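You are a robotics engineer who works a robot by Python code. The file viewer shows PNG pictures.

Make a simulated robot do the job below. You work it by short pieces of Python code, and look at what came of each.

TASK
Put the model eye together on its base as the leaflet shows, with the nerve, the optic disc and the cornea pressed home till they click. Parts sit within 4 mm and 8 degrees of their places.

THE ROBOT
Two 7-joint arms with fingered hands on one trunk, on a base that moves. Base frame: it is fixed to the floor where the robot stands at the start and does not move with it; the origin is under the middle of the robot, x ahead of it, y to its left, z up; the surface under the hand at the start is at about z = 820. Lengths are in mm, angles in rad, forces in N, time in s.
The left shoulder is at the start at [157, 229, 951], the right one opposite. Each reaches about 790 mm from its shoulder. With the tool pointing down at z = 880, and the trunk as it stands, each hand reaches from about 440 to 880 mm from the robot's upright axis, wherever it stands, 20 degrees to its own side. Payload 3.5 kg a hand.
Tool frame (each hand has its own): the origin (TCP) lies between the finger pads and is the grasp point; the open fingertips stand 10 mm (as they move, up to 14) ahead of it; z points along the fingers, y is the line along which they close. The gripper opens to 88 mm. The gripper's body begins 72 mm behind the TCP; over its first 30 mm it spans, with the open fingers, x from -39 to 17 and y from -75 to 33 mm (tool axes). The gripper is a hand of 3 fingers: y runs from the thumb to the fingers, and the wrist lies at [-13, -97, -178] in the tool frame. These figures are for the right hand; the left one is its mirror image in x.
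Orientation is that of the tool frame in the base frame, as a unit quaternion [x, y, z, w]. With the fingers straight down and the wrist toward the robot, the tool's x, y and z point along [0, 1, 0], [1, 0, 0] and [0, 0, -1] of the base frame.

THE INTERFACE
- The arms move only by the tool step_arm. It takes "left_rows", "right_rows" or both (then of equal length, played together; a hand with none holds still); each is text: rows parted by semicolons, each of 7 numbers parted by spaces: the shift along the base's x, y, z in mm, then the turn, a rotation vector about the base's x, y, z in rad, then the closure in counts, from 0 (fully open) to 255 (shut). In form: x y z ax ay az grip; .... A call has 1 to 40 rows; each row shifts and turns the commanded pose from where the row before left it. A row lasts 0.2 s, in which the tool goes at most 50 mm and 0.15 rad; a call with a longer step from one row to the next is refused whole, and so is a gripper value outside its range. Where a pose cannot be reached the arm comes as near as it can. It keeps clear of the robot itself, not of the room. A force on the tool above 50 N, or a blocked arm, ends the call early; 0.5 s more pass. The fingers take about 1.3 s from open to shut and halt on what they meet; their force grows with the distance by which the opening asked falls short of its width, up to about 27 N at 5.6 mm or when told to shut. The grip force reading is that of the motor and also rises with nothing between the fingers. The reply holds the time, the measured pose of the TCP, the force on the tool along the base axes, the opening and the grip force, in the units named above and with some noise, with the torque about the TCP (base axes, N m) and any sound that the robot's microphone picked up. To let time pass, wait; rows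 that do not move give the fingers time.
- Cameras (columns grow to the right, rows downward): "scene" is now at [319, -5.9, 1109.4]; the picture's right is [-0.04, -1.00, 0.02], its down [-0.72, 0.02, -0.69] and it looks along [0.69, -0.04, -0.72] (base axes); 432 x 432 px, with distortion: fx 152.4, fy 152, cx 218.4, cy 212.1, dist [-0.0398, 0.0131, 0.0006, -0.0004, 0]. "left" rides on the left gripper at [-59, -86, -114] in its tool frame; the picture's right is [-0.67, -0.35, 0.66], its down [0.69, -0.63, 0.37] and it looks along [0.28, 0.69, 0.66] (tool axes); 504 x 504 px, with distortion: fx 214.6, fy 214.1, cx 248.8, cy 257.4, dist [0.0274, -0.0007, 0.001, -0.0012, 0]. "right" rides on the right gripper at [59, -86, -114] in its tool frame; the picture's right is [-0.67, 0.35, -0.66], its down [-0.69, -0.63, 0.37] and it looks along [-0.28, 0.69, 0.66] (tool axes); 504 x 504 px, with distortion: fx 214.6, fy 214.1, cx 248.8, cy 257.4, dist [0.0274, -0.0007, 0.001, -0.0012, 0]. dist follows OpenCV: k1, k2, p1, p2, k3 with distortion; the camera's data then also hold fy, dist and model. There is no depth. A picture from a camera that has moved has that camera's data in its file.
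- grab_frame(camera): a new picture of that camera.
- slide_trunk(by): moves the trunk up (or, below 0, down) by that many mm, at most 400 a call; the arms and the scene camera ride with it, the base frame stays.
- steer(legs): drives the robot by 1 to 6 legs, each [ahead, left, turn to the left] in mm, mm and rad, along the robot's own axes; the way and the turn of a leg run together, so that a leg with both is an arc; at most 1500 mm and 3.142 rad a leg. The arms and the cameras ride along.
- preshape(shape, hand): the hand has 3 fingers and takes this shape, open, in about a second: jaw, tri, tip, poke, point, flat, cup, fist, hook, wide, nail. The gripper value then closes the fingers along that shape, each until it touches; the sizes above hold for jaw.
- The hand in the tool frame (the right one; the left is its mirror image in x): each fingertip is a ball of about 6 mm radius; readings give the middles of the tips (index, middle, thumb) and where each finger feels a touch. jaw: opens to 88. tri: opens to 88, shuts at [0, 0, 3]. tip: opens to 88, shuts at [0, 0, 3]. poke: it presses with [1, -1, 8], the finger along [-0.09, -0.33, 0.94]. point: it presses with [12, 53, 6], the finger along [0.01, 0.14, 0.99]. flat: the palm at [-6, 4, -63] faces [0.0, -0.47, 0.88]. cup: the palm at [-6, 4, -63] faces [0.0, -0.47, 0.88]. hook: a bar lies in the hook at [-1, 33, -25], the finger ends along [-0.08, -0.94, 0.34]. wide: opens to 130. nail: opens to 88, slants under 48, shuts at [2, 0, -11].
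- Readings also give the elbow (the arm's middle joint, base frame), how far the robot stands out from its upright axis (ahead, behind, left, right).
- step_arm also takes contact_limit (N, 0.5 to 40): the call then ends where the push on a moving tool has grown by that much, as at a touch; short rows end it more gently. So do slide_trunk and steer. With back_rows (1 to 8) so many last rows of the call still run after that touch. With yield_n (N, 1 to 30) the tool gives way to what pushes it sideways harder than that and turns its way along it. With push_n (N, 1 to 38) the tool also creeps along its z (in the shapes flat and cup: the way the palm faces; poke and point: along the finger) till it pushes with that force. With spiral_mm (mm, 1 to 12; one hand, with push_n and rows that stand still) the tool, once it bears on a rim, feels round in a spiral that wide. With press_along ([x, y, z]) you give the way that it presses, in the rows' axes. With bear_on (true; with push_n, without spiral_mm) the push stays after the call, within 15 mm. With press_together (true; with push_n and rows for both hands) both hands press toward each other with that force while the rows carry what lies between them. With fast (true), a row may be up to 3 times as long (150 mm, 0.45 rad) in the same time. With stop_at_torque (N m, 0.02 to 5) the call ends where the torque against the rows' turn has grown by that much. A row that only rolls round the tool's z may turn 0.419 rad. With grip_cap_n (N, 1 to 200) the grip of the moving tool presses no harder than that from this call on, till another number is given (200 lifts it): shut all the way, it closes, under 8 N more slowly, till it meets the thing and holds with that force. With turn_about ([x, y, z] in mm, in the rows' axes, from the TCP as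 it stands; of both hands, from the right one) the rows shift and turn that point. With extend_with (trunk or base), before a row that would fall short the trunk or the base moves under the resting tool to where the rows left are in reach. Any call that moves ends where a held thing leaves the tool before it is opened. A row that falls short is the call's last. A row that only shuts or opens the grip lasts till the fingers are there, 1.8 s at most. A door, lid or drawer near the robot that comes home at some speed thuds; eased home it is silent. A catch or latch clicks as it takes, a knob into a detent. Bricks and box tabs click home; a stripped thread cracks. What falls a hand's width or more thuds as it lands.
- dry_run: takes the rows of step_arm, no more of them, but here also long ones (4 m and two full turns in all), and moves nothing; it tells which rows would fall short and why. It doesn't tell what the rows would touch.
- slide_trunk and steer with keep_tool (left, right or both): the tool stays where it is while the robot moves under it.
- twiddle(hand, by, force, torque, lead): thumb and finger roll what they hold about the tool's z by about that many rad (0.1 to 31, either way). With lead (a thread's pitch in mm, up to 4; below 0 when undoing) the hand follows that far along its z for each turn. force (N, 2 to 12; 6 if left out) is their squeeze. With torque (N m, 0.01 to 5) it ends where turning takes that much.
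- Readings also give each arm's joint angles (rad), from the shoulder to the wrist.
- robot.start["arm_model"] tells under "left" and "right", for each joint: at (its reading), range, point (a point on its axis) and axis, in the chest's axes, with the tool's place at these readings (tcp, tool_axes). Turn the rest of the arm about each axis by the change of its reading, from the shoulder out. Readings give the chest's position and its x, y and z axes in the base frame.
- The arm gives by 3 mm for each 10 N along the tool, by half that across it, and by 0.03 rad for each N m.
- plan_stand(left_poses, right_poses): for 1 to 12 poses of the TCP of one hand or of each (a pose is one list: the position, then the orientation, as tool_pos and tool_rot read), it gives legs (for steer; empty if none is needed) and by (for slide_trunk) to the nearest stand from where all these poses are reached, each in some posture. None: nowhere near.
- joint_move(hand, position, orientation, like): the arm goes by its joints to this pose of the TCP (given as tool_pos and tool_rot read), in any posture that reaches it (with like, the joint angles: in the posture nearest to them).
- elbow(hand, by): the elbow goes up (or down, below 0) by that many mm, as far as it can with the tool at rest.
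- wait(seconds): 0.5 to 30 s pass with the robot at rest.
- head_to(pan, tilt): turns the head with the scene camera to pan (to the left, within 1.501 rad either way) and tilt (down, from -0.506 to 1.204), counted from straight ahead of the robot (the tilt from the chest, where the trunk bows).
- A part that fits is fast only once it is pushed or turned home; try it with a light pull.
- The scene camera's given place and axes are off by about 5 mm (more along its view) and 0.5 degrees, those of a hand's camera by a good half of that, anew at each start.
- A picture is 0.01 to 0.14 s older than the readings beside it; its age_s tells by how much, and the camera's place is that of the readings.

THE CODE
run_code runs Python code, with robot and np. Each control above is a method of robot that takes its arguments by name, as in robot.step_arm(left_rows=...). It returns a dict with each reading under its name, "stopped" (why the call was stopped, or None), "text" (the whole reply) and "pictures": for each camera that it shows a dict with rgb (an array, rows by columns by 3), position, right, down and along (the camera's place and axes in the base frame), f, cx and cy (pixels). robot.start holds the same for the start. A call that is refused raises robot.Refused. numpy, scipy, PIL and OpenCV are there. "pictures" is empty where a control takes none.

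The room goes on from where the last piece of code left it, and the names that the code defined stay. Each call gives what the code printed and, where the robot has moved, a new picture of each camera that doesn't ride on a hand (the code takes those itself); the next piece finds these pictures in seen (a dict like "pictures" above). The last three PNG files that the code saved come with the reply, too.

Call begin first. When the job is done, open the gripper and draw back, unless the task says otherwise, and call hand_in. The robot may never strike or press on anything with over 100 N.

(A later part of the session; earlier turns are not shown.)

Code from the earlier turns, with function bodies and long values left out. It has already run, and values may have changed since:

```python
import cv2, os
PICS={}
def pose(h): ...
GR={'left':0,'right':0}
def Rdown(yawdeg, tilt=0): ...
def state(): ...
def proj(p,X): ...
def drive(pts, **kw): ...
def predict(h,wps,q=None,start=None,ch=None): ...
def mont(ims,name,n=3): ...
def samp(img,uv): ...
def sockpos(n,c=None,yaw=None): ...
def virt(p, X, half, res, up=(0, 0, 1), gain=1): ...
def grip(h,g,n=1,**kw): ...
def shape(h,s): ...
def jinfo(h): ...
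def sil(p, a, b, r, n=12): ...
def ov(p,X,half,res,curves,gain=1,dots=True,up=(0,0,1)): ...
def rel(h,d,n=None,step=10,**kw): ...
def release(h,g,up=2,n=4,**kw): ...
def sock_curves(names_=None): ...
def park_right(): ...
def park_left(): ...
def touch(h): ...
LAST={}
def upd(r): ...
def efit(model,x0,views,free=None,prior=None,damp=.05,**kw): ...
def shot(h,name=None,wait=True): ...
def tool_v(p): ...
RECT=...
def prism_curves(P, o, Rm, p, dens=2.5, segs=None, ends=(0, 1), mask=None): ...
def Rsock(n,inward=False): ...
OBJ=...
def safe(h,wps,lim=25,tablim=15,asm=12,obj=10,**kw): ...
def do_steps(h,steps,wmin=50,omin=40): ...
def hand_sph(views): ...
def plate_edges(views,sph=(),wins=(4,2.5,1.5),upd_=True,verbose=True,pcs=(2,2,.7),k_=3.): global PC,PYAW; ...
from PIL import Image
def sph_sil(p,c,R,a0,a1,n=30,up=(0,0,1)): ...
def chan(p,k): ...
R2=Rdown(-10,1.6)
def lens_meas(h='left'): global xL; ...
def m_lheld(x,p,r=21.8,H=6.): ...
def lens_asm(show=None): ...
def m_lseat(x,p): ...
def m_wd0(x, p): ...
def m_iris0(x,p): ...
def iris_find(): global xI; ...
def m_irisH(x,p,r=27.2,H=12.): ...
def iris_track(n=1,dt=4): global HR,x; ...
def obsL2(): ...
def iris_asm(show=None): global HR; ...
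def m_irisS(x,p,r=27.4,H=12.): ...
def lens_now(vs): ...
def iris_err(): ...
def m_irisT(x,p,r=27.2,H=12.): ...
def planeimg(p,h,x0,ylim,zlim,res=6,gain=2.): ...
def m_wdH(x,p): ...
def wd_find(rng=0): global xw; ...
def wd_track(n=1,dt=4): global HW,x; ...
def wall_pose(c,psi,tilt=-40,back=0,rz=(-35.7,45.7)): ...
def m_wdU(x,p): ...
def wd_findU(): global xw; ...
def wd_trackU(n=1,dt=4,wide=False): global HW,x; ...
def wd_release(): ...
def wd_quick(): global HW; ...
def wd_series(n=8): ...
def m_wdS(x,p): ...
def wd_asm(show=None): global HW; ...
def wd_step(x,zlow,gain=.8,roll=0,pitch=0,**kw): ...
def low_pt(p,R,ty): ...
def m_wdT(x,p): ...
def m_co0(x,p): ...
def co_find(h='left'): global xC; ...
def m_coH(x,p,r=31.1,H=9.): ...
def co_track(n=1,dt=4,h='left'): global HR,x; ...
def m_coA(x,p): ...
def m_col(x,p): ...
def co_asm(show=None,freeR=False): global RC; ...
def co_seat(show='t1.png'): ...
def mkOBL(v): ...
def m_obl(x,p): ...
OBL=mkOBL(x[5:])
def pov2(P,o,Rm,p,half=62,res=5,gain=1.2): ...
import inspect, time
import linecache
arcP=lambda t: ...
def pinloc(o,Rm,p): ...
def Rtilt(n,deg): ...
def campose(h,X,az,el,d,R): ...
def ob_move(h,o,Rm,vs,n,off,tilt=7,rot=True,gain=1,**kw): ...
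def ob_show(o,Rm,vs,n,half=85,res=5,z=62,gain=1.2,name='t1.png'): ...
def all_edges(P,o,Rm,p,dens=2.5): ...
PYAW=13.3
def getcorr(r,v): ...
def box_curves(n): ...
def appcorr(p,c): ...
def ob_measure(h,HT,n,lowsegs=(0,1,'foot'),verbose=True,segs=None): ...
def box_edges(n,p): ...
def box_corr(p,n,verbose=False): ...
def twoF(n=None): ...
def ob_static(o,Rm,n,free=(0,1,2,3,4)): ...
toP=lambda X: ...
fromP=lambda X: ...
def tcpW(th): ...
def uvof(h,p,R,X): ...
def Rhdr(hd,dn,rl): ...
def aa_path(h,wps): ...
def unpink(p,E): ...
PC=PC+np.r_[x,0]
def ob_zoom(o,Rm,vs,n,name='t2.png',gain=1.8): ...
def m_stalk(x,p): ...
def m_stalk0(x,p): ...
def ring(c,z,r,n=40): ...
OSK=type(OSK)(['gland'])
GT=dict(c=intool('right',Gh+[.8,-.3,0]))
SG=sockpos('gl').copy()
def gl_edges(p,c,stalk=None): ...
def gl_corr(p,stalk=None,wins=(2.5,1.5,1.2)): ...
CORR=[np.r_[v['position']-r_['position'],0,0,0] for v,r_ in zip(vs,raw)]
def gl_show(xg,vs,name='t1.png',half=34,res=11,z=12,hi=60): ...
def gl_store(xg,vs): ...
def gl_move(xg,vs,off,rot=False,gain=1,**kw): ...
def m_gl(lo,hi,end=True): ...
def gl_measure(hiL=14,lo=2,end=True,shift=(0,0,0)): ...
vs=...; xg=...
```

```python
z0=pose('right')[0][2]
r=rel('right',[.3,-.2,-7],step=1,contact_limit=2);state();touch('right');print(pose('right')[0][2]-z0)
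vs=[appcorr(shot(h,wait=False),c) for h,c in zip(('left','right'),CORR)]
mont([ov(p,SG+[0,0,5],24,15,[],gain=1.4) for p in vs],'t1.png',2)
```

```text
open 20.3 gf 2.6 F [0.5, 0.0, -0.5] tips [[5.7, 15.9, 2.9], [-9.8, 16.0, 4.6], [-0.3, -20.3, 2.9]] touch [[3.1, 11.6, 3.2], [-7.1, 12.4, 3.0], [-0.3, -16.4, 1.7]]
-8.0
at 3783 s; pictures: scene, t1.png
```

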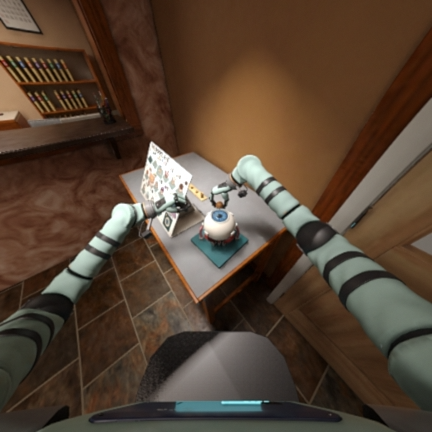

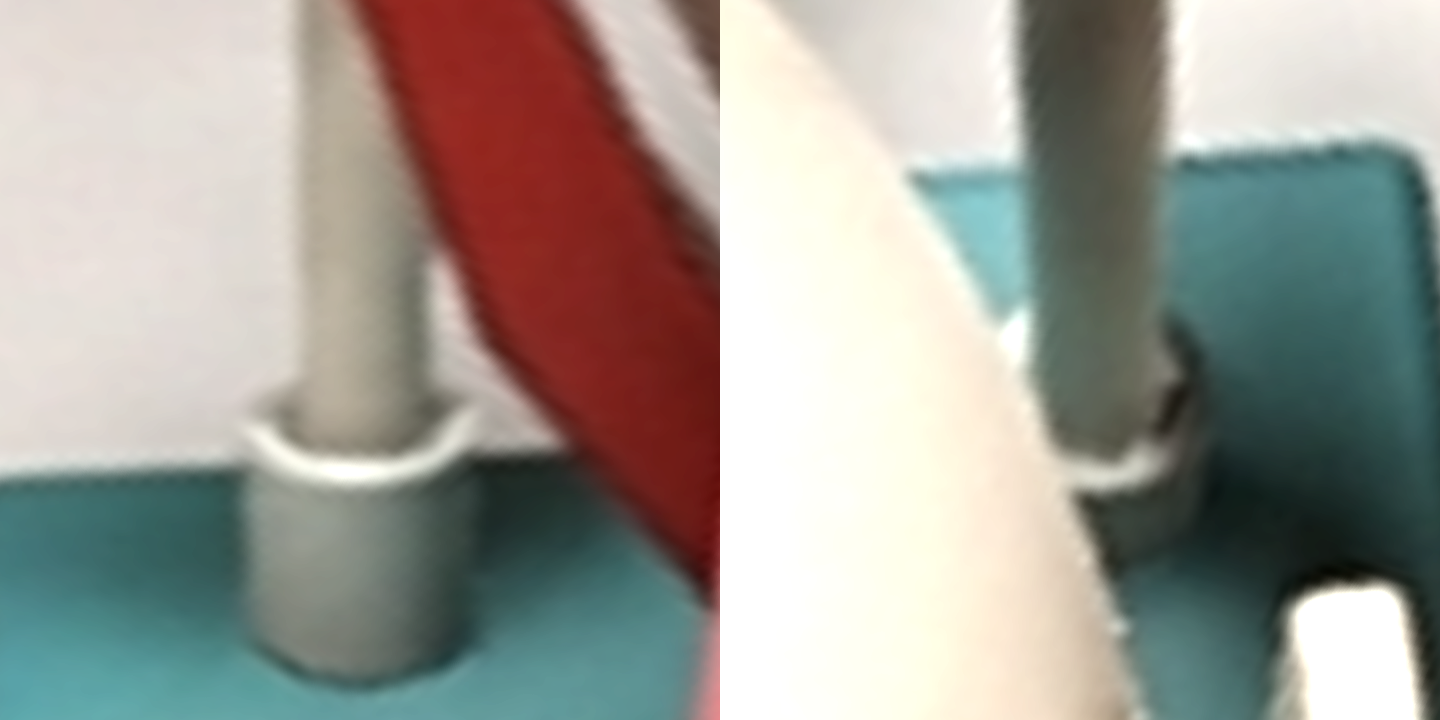

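```python
r=rel('right',[0,0,-13],step=1.2,contact_limit=2);state();touch('right');print(pose('right')[0],pose('right')[0][2]-z0)
vs=[appcorr(shot(h,wait=False),c) for h,c in zip(('left','right'),CORR)]
cur=[ring(SG,839.5+109,17)]+[np.array([[*SG[:2],z] for z in range(860,970,5)])]
mont([ov(p,SG+[0,0,60],80,5,cur,gain=1.2) for p in vs],'t1.png',2)
```

```text
STOPPED: stopped in row 11 (right hand): the force on the tool changed by as much as was asked; the commanded pose now lies on the row's line, as far along as the tool got
   open 20.6 gf 4.2 F [0.6, -0.4, 0.7] tips [[5.7, 15.9, 2.9], [-9.8, 16.0, 4.6], [-1.0, -21.9, 3.7]] touch [[2.8, 11.8, 2.6], [-7.7, 11.6, 3.1], [-1.3, -17.1, 2.4]]
[ 662.7 -402.4  946. ] -19.0
at 3787 s; pictures: scene, t1.png
```

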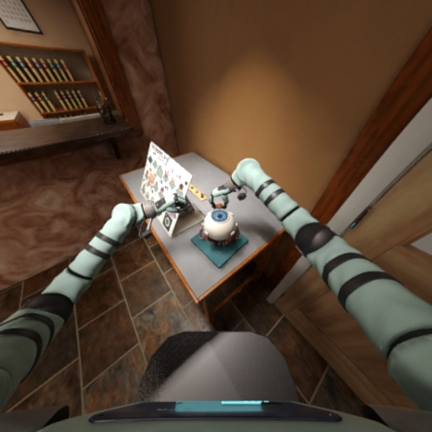

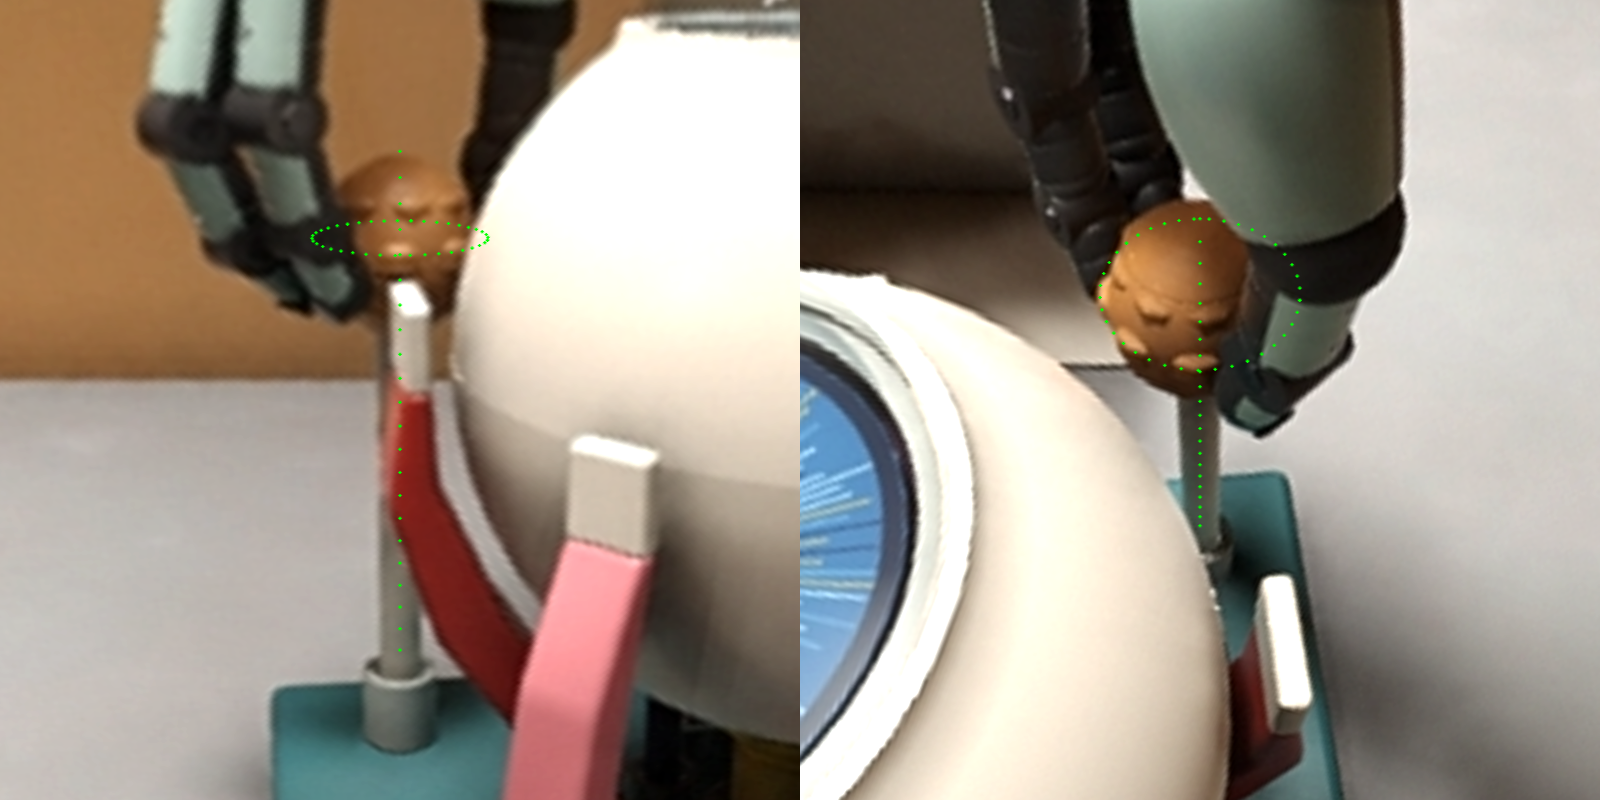

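```python
rel('right',[1.5,.5,0],step=1,contact_limit=2)
GR['right']=200;release('right',120,up=0,n=6);state();touch('right')
r=rel('right',[0,0,50],step=4,contact_limit=2.5);state();touch('right')
vs=[appcorr(shot(h,wait=False),c) for h,c in zip(('left','right'),CORR)]
mont([ov(p,SG+[0,0,60],80,5,cur,gain=1.2) for p in vs],'t1.png',2)
```

```text
open 45.7 gf 0.1 F [-1.2, -0.3, 0.8] tips [[6.1, 28.6, 4.2], [-9.1, 28.9, 2.4], [-0.3, -29.9, 2.9]] touch None
   open 45.7 gf 0.0 F [0.2, -0.5, -0.2] tips [[6.1, 28.6, 4.2], [-9.1, 28.9, 2.4], [-0.3, -29.9, 2.9]] touch None
at 3795 s; pictures: scene, t1.png
```

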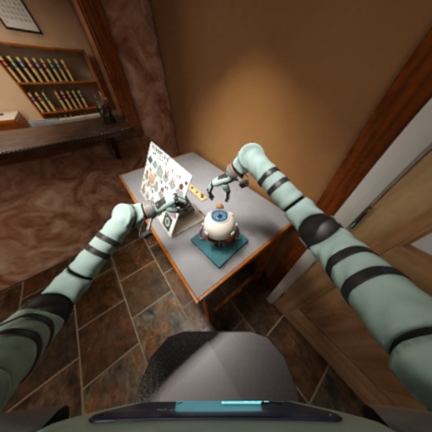

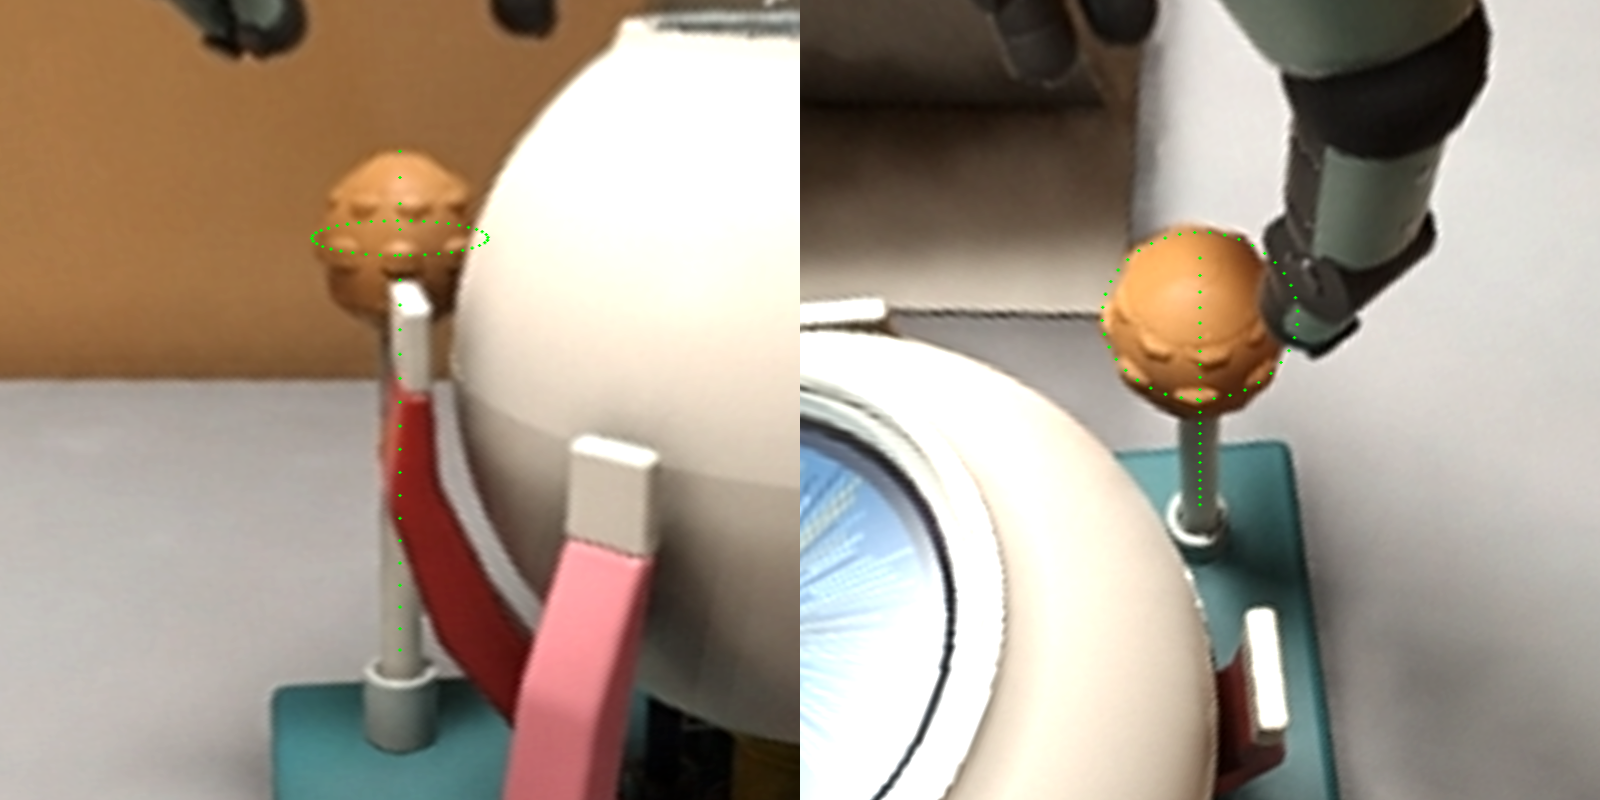

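```python
OBJ['gland']=(SG[0],SG[1],18,967);OSK=type(OSK)()
FV=[shot('left')]
Rt=Rdown(100,-20)
pt,uv=campose('right',np.r_[PC[:2],940],-80,88,270,Rt);print(pt,uv)
wps=[(np.array([670,-400,1090.]),Rdown(120,-5)),(pt,Rt)];print(predict('right',wps),aa_path('right',wps))
safe('left',[(pose('left')[0]+[-60,-40,40],pose('left')[1])],step=15);FV.append(shot('left'))
print(aa_path('right',wps))
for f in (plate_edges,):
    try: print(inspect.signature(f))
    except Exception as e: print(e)
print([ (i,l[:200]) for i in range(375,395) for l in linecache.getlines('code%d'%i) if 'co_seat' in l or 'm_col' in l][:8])
```

```text
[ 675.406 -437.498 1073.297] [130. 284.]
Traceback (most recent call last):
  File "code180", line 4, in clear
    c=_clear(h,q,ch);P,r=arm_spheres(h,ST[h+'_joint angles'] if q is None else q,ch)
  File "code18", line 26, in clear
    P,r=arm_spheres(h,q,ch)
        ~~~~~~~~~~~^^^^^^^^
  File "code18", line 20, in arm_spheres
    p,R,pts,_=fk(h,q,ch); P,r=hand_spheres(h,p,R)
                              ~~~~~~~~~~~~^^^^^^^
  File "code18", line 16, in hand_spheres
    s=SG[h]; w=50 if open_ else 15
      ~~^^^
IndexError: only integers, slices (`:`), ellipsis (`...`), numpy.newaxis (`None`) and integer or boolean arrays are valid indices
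at 3795 s; pictures: scene
```

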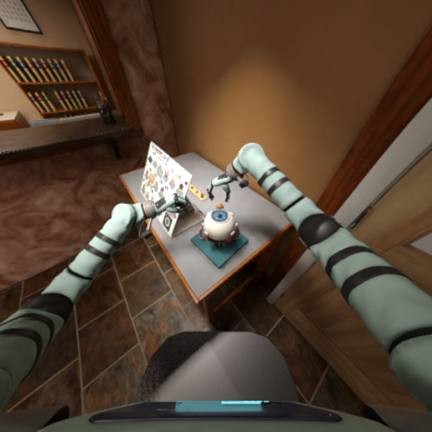

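```python
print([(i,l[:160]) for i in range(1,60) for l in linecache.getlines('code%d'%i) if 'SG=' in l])
SGL=SG.copy()
src=[l for i in range(1,60) for l in linecache.getlines('code%d'%i) if 'SG=' in l][0]
import re;SG=eval(re.search(r"SG=(\{[^}]*\}|dict\([^)]*\))",src).group(1));print(SG)
wps=[(np.array([670,-400,1090.]),Rdown(120,-5)),(pt,Rt)];print(predict('right',wps),aa_path('right',wps))
safe('left',[(pose('left')[0]+[-60,-40,40],pose('left')[1])],step=15);FV.append(shot('left'))
print(aa_path('right',wps));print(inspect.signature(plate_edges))
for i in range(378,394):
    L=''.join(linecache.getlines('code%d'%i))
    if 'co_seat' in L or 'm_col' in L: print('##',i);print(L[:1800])
```

```text
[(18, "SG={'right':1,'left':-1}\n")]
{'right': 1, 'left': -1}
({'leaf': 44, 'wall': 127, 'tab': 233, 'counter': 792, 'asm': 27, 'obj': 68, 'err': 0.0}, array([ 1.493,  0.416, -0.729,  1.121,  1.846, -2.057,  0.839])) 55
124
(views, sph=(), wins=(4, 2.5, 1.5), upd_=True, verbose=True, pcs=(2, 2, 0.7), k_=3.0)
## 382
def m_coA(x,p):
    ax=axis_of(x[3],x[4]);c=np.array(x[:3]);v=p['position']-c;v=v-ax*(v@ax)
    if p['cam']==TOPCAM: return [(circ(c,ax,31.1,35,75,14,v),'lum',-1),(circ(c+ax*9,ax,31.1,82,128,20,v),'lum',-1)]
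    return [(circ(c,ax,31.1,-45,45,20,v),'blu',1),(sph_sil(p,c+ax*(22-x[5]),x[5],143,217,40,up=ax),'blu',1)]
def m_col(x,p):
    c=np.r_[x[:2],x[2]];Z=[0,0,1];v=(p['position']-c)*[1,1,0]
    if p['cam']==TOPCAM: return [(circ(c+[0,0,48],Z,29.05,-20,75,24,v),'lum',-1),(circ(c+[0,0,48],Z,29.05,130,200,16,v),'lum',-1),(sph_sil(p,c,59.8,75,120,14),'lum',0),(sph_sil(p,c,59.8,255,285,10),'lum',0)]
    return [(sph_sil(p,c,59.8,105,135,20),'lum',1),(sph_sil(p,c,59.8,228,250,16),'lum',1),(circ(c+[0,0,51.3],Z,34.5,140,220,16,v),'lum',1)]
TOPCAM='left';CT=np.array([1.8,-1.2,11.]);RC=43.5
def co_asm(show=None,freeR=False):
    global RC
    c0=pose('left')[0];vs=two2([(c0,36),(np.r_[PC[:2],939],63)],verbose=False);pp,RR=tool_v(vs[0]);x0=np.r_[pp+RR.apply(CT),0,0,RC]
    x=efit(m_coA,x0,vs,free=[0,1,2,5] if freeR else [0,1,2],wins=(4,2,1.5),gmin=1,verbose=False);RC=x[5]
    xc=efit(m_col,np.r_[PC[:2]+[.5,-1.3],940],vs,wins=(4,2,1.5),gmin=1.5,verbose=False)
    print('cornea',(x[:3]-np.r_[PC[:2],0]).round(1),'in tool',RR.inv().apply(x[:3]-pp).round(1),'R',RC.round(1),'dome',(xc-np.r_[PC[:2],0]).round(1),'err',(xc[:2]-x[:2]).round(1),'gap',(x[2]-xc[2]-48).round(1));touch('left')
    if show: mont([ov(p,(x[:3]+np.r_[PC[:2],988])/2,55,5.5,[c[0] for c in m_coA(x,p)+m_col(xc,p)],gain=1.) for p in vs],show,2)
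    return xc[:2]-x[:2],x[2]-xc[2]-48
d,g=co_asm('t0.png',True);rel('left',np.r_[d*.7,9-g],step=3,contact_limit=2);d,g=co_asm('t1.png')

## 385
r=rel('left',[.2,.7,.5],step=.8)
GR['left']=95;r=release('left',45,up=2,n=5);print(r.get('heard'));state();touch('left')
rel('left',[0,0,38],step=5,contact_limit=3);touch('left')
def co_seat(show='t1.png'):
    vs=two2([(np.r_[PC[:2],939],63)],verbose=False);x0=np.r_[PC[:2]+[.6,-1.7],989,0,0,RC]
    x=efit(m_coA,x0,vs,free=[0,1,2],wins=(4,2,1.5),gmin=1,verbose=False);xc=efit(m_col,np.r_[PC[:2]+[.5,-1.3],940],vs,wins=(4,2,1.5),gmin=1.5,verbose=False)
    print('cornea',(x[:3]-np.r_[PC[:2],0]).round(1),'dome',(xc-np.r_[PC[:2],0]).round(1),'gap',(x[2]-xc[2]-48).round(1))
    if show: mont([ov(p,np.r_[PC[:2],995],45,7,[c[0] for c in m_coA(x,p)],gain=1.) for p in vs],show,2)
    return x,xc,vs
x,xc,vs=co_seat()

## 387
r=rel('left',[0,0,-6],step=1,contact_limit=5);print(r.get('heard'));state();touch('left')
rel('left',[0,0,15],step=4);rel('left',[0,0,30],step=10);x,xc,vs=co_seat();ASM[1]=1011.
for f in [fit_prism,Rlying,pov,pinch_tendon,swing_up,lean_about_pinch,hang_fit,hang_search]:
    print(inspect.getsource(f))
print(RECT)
at 3798 s; pictures: scene
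```

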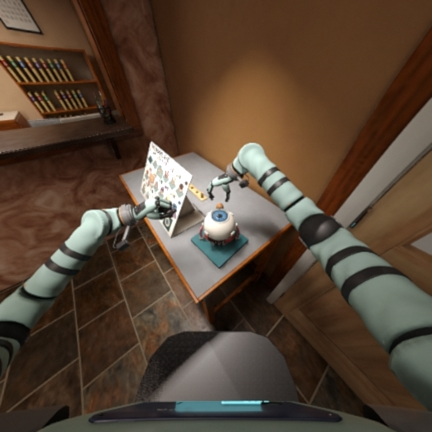

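```python
safe('right',[(np.array([675,-405,1090.]),Rdown(122,-4)),(pt+[5,-5,15],Rt)],step=15);jinfo('right')
state();raw=[shot('left',wait=False),shot('right',wait=False)]
sph=[(np.r_[PC[:2],939],68),(np.r_[SGL[:2],948],20)]+hand_sph(raw)
vs=plate_edges(raw,sph=sph);vs=plate_edges(raw,sph=sph);print(PC,PYAW);PICS['fin1']=vs
up=np.r_[R2(PYAW)@[1,0],0]
cur=[ring(PC,940,60,72),ring(PC,988,29,48)]+sock_curves(['gl','NE','SW'])
A=np.array(ov(vs[1],np.r_[PC[:2],940],100,4.4,cur,gain=.95,up=tuple(up)));B=np.array(Image.open('pan24.jpg').resize((A.shape[0],A.shape[0])))
Image.fromarray(np.hstack([A,B])).save('t1.png')
Image.fromarray(np.array(ov(vs[0],np.r_[PC[:2],915],115,4,[sph_sil(vs[0],np.r_[PC[:2],940],60,0,360,72)],gain=1.0))).save('t2.png')
```

```text
right pos [680.7, -440.9, 1088.9] q [1.525, 0.452, -0.749, 1.15, 1.901, -2.08, 0.869] elb [763.5, -730.1, 1186.0] {'leaf': 81, 'wall': 121, 'tab': 270, 'counter': 830, 'asm': 56, 'obj': 95}
plate [ 623.74 -478.43   13.22] corr [-0.2 -0.7 -1.   0.1 -0.2 -0.1  0.7  0.5  0.4 -0.8  1.1 -0. ]
plate [ 623.78 -478.33   13.22] corr [-0.3 -0.7 -0.9  0.1 -0.2 -0.1  0.8  0.5  0.4 -0.8  1.2 -0. ]
[ 623.777 -478.334  855.47 ] 13.218235437969998
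at 3801 s; pictures: scene, t1.png, t2.png
```

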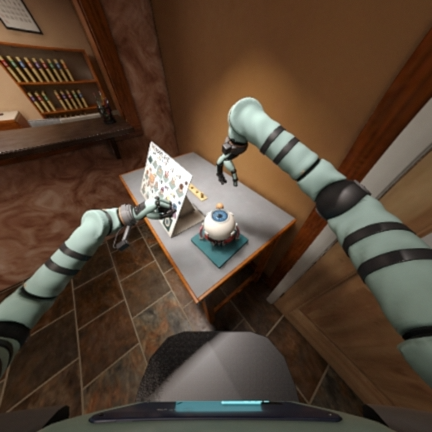

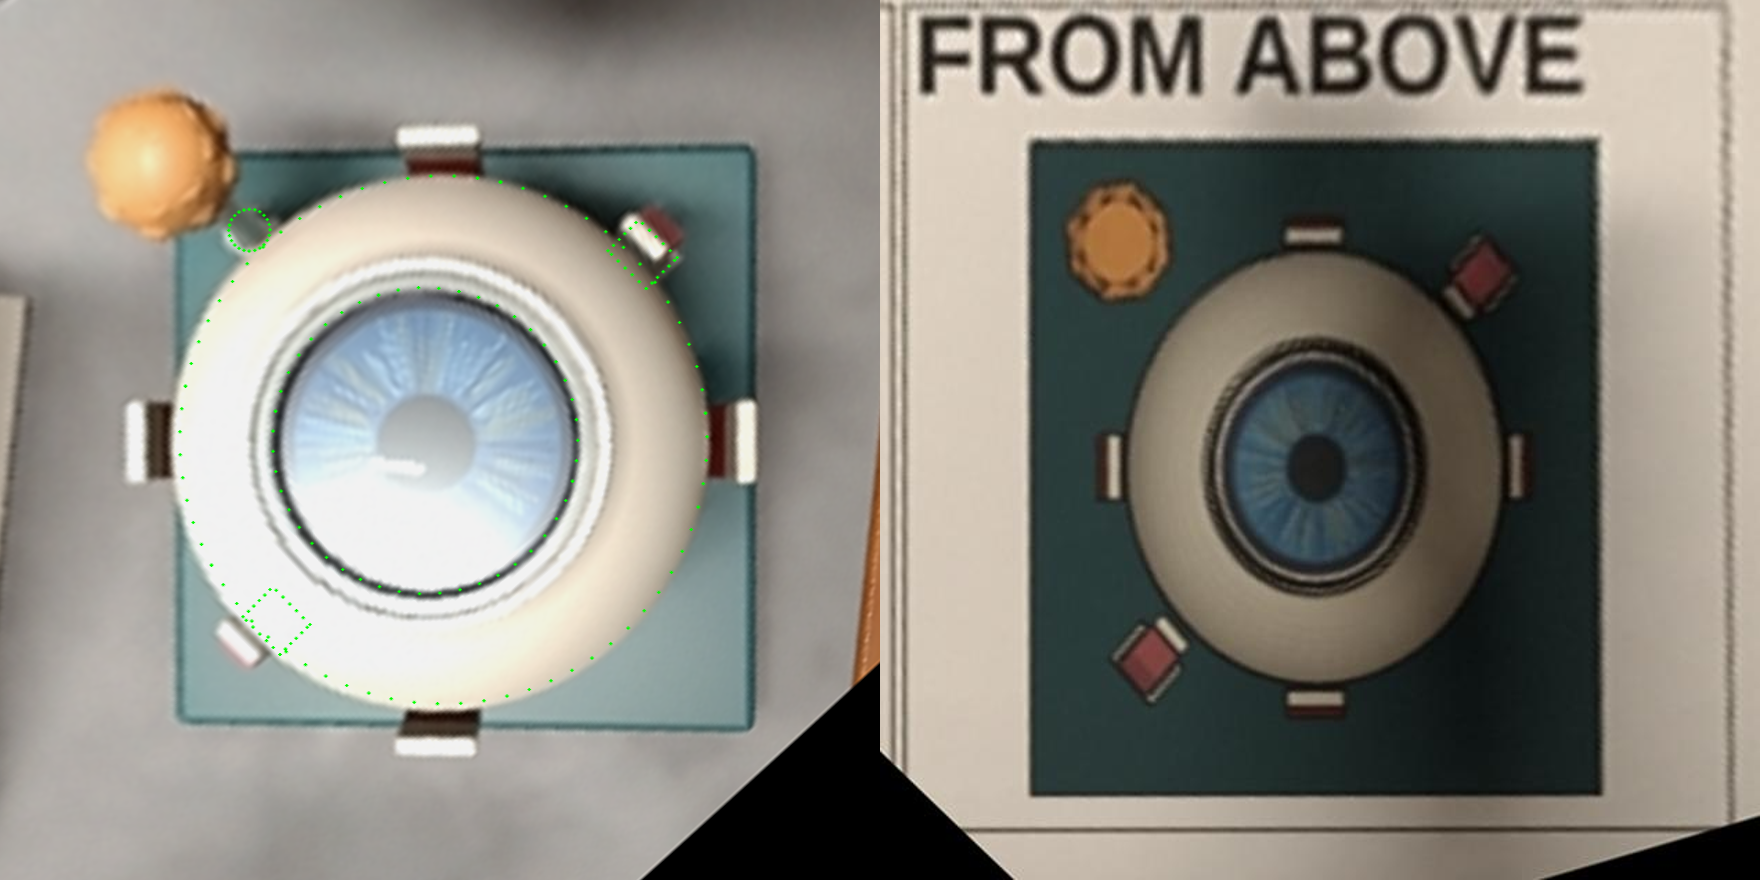

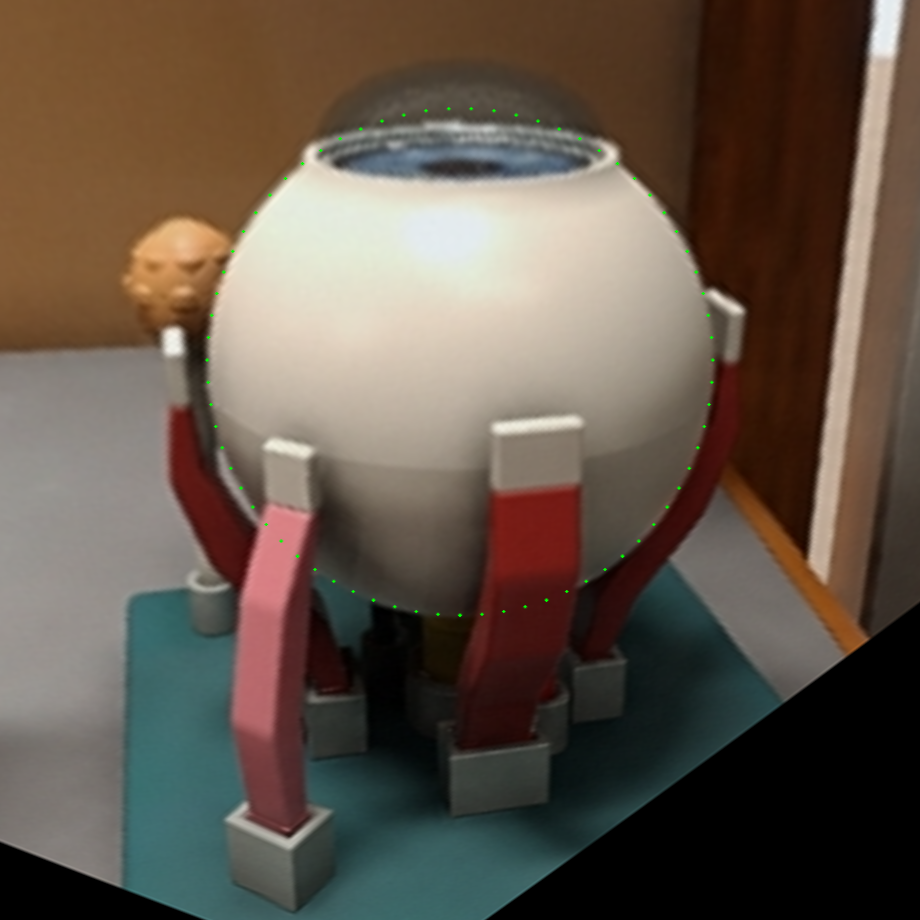

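```python
do_steps('right',[('h',[700,-470,1085],Rdown(100,0)),('b',320,-900,54),('b',288,-872,50)])
safe('left',[(pose('left')[0]+[-20,0,0],pose('left')[1])])
Rv=Rdown(85,22);pv_,uv=campose('right',np.r_[PC[:2],900],-62,25,300,Rv);wps=[(np.array([740,-600,1085.]),Rdown(92,10)),(pv_,Rv)];w,q=predict('right',wps);print(pv_,uv,w)
if w['wall']>40 and w['err']<.01: safe('right',wps,step=15)
jinfo('right')
state();raw=[shot('left',wait=False),shot('right',wait=False)]
vs=plate_edges(raw,sph=[(np.r_[PC[:2],939],68),(np.r_[SGL[:2],948],20)]+hand_sph(raw));PICS['fin2']=vs
allv=vs+[PICS['fin1'][1]]
cur=[]
for n,P in (('N',RECT),('S',RECT),('E',RECT),('W',RECT),('NE',OBL),('SW',OBL)): cur.append((n,P))
ims=[]
for p in vs:
    L=[]
    for n,P in cur: L+=prism_curves(P,sockpos(n)-[0,0,18],Rsock(n),p,segs=(1,2,3,4,5,'tip'))[0]
    ims.append(ov(p,np.r_[PC[:2],915],110,4.4,L+[sph_sil(p,np.r_[PC[:2],940],60,0,360,60),ring(sockpos('gl'),948.5,17)],gain=1.3))
mont(ims,'t1.png',2)
```

```text
h [700.2, -470.3, 1082.7] [1.229, 0.649, -0.576, 1.646, 1.658, -1.801, 0.824] elb [819.2, -798.8, 1124.7] {'leaf': 117, 'wall': 64, 'tab': 246, 'counter': 867, 'asm': 64, 'obj': 108} other 83
base [320.3, -902.5, 0.941] stopped None out [621.0, 252.0, 529.0, 396.0]
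b [699.2, -471.1, 1084.4] [1.264, 0.579, -0.564, 1.517, 1.66, -1.775, 0.677] elb [781.1, -813.3, 1128.5] {'leaf': 117, 'wall': 103, 'tab': 247, 'counter': 867, 'asm': 65, 'obj': 108} other 80
base [284.5, -869.9, 0.875] stopped None out [619.0, 251.0, 528.0, 401.0]
b [698.7, -469.4, 1083.9] [1.264, 0.593, -0.557, 1.497, 1.714, -1.772, 0.592] elb [756.6, -817.0, 1125.8] {'leaf': 115, 'wall': 124, 'tab': 250, 'counter': 865, 'asm': 65, 'obj': 109} other 85
[ 820.87  -601.566  953.303] [ 65. 122.] {'leaf': 159, 'wall': 69, 'tab': 100, 'counter': 909, 'asm': 65, 'obj': 119, 'err': 0.0}
right pos [818.7, -602.3, 953.2] q [0.433, 0.71, -0.089, 1.848, 1.347, -1.19, 0.11] elb [722.0, -1011.0, 979.8] {'leaf': 314, 'wall': 74, 'tab': 98, 'counter': 1032, 'asm': 129, 'obj': 186}
plate [ 622.89 -477.94   13.4 ] corr [-0.3  0.4 -0.8  0.5 -0.5 -0.3  0.6  0.7 -0.2  0.4  0.9 -0.6]
at 3815 s; pictures: scene, t1.png
```

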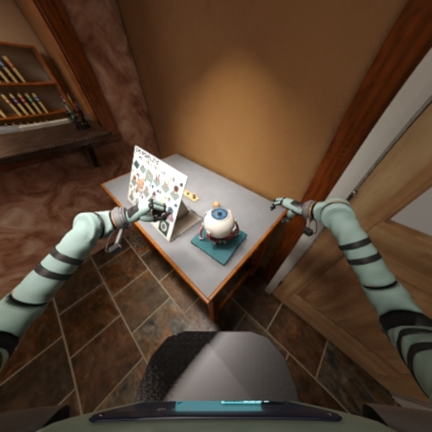

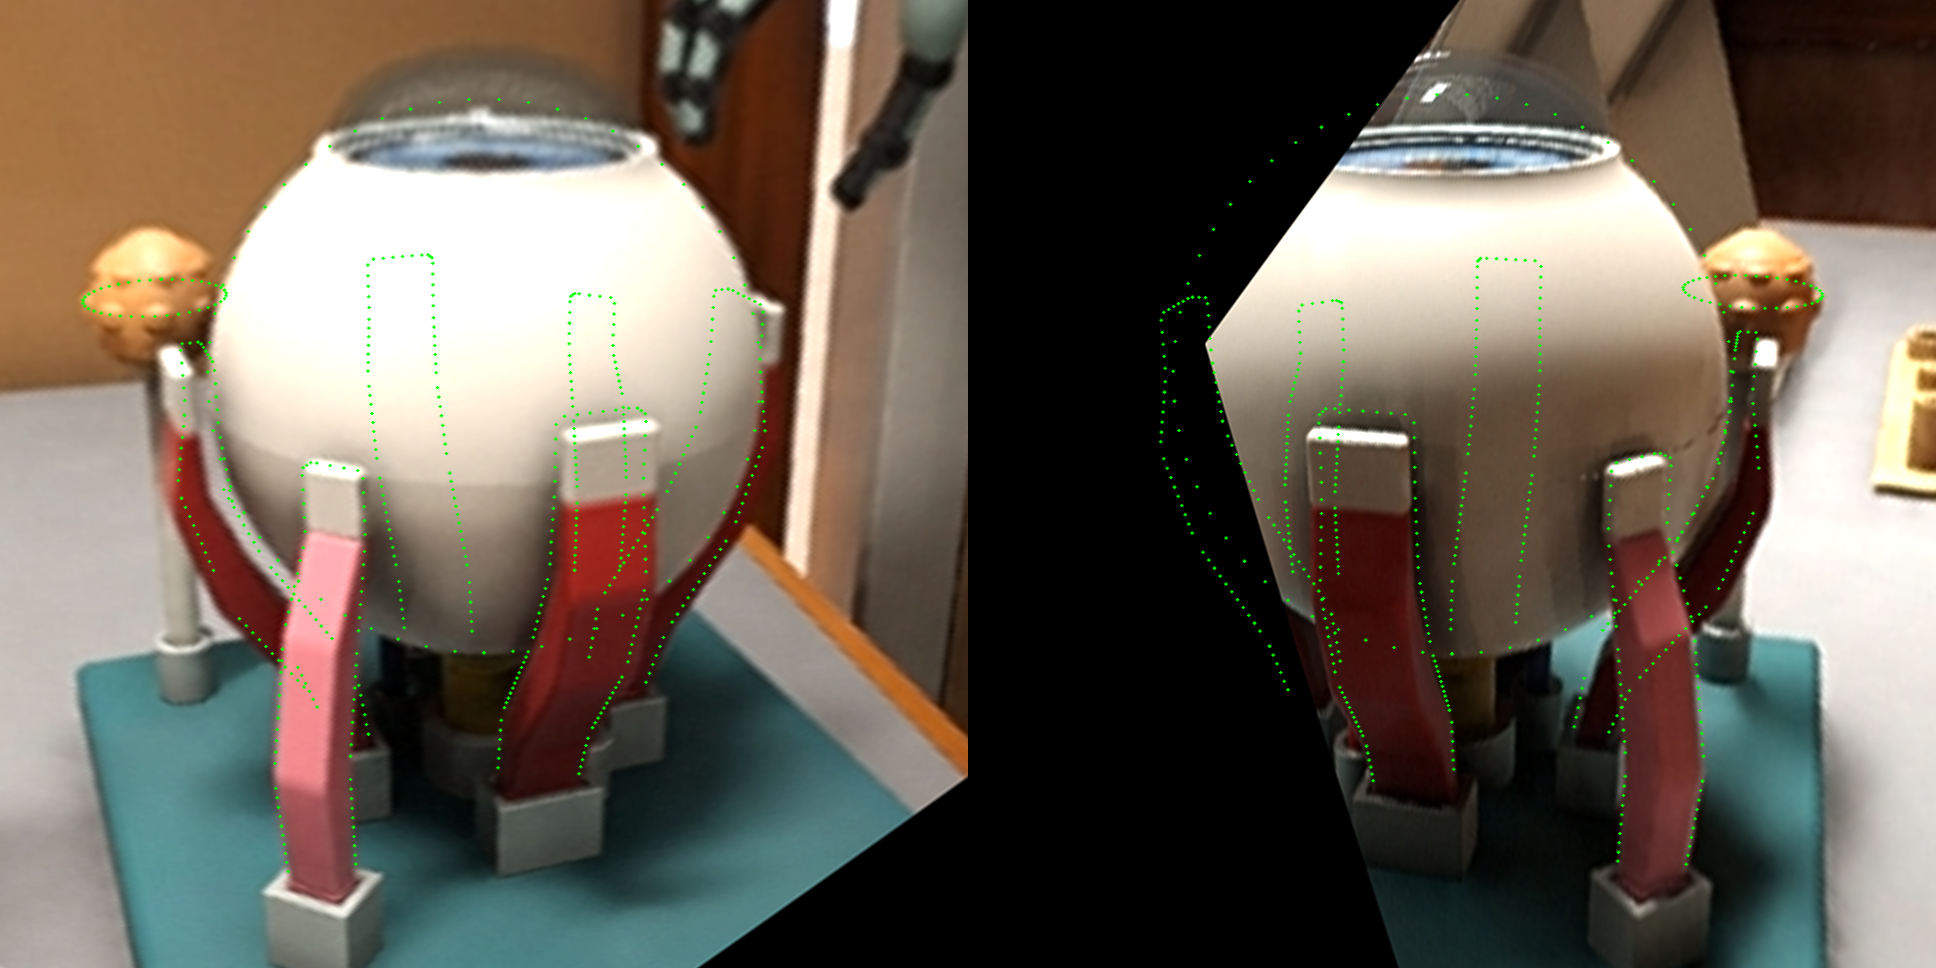

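```python
safe('right',[(np.array([790,-640,1060.]),Rdown(85,18)),([740,-660,1140],Rdown(90,15))]);park_right()
safe('left',[(pose('left')[0]+[-30,-30,90],Rdown(5,35))]);park_left()
drive([('m',190,-950)])
for h in ('left','right'):
    shape(h,'jaw');grip(h,0,n=2,grip_cap_n=200)
upd(robot.head_to(pan=0,tilt=.6));upd(robot.wait(seconds=5));state()
for h in ('left','right'): jinfo(h);touch(h)
s=shot('scene');print(LAST.get('heard'))
V=lambda X,half,res:np.array(virt(s,X,half,res,gain=1.1)[0])
Image.fromarray(np.hstack([cv2.resize(s['rgb'],(840,840),interpolation=cv2.INTER_CUBIC),cv2.resize(V(np.r_[PC[:2]+[-20,110],920],280,1.5),(840,840))])).save('t1.png')
```

```text
base [192.7, -950.8, 0.877] stopped None out [475.0, 246.0, 552.0, 569.0]
left pos [336.9, -510.6, 1228.2] q [1.478, 1.433, -0.658, 2.183, 2.033, -1.539, 1.143] elb [-41.3, -472.7, 1275.2] {'leaf': 295, 'wall': 572, 'tab': 322, 'counter': 804, 'asm': 275, 'obj': 382}
   open 81.3 gf 0.1 F [-0.5, -0.4, -0.4] tips [[-5.5, 48.2, 3.4], [8.3, 48.7, 3.5], [-0.5, -50.1, 0.8]] touch None
right pos [623.2, -750.3, 1230.8] q [1.051, 1.29, -0.134, 2.138, 2.11, -1.669, 0.887] elb [712.1, -1098.4, 1195.5] {'leaf': 390, 'wall': 171, 'tab': 315, 'counter': 1147, 'asm': 270, 'obj': 387}
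   open 86.8 gf 0.1 F [-0.1, 0.9, 0.3] tips [[4.1, 46.2, 3.1], [-8.6, 48.5, 3.8], [0.2, -51.2, 0.5]] touch None
None
at 3834 s; pictures: scene, t1.png
```

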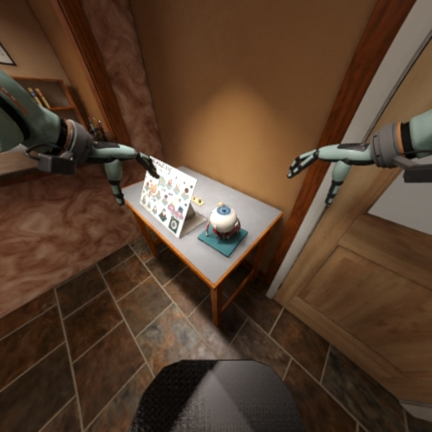

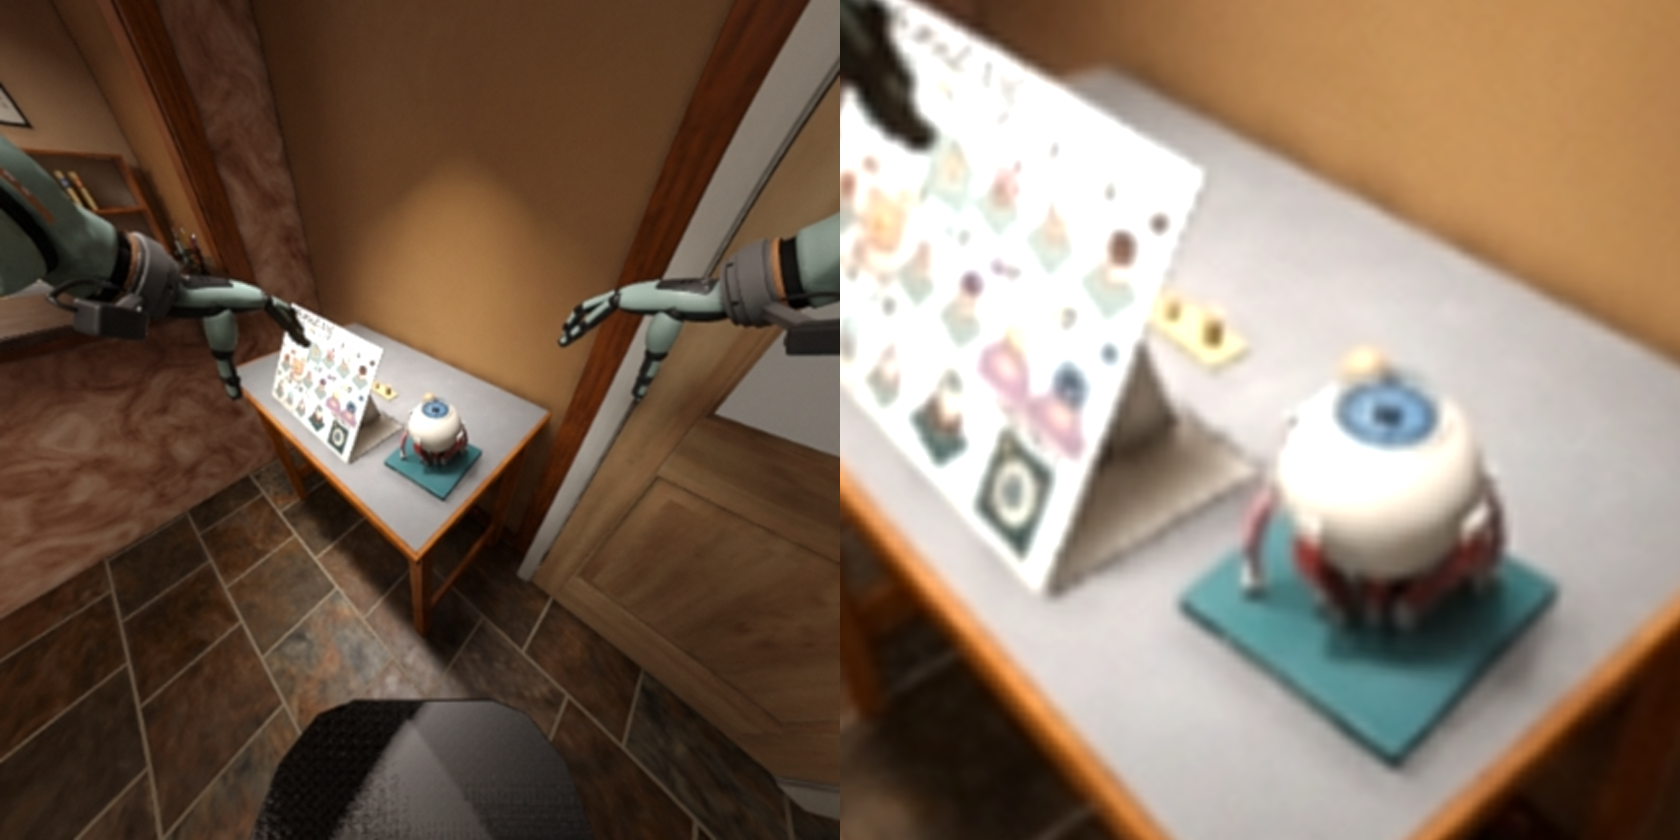

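Request:
hand_in()

```text
Handed in.
```

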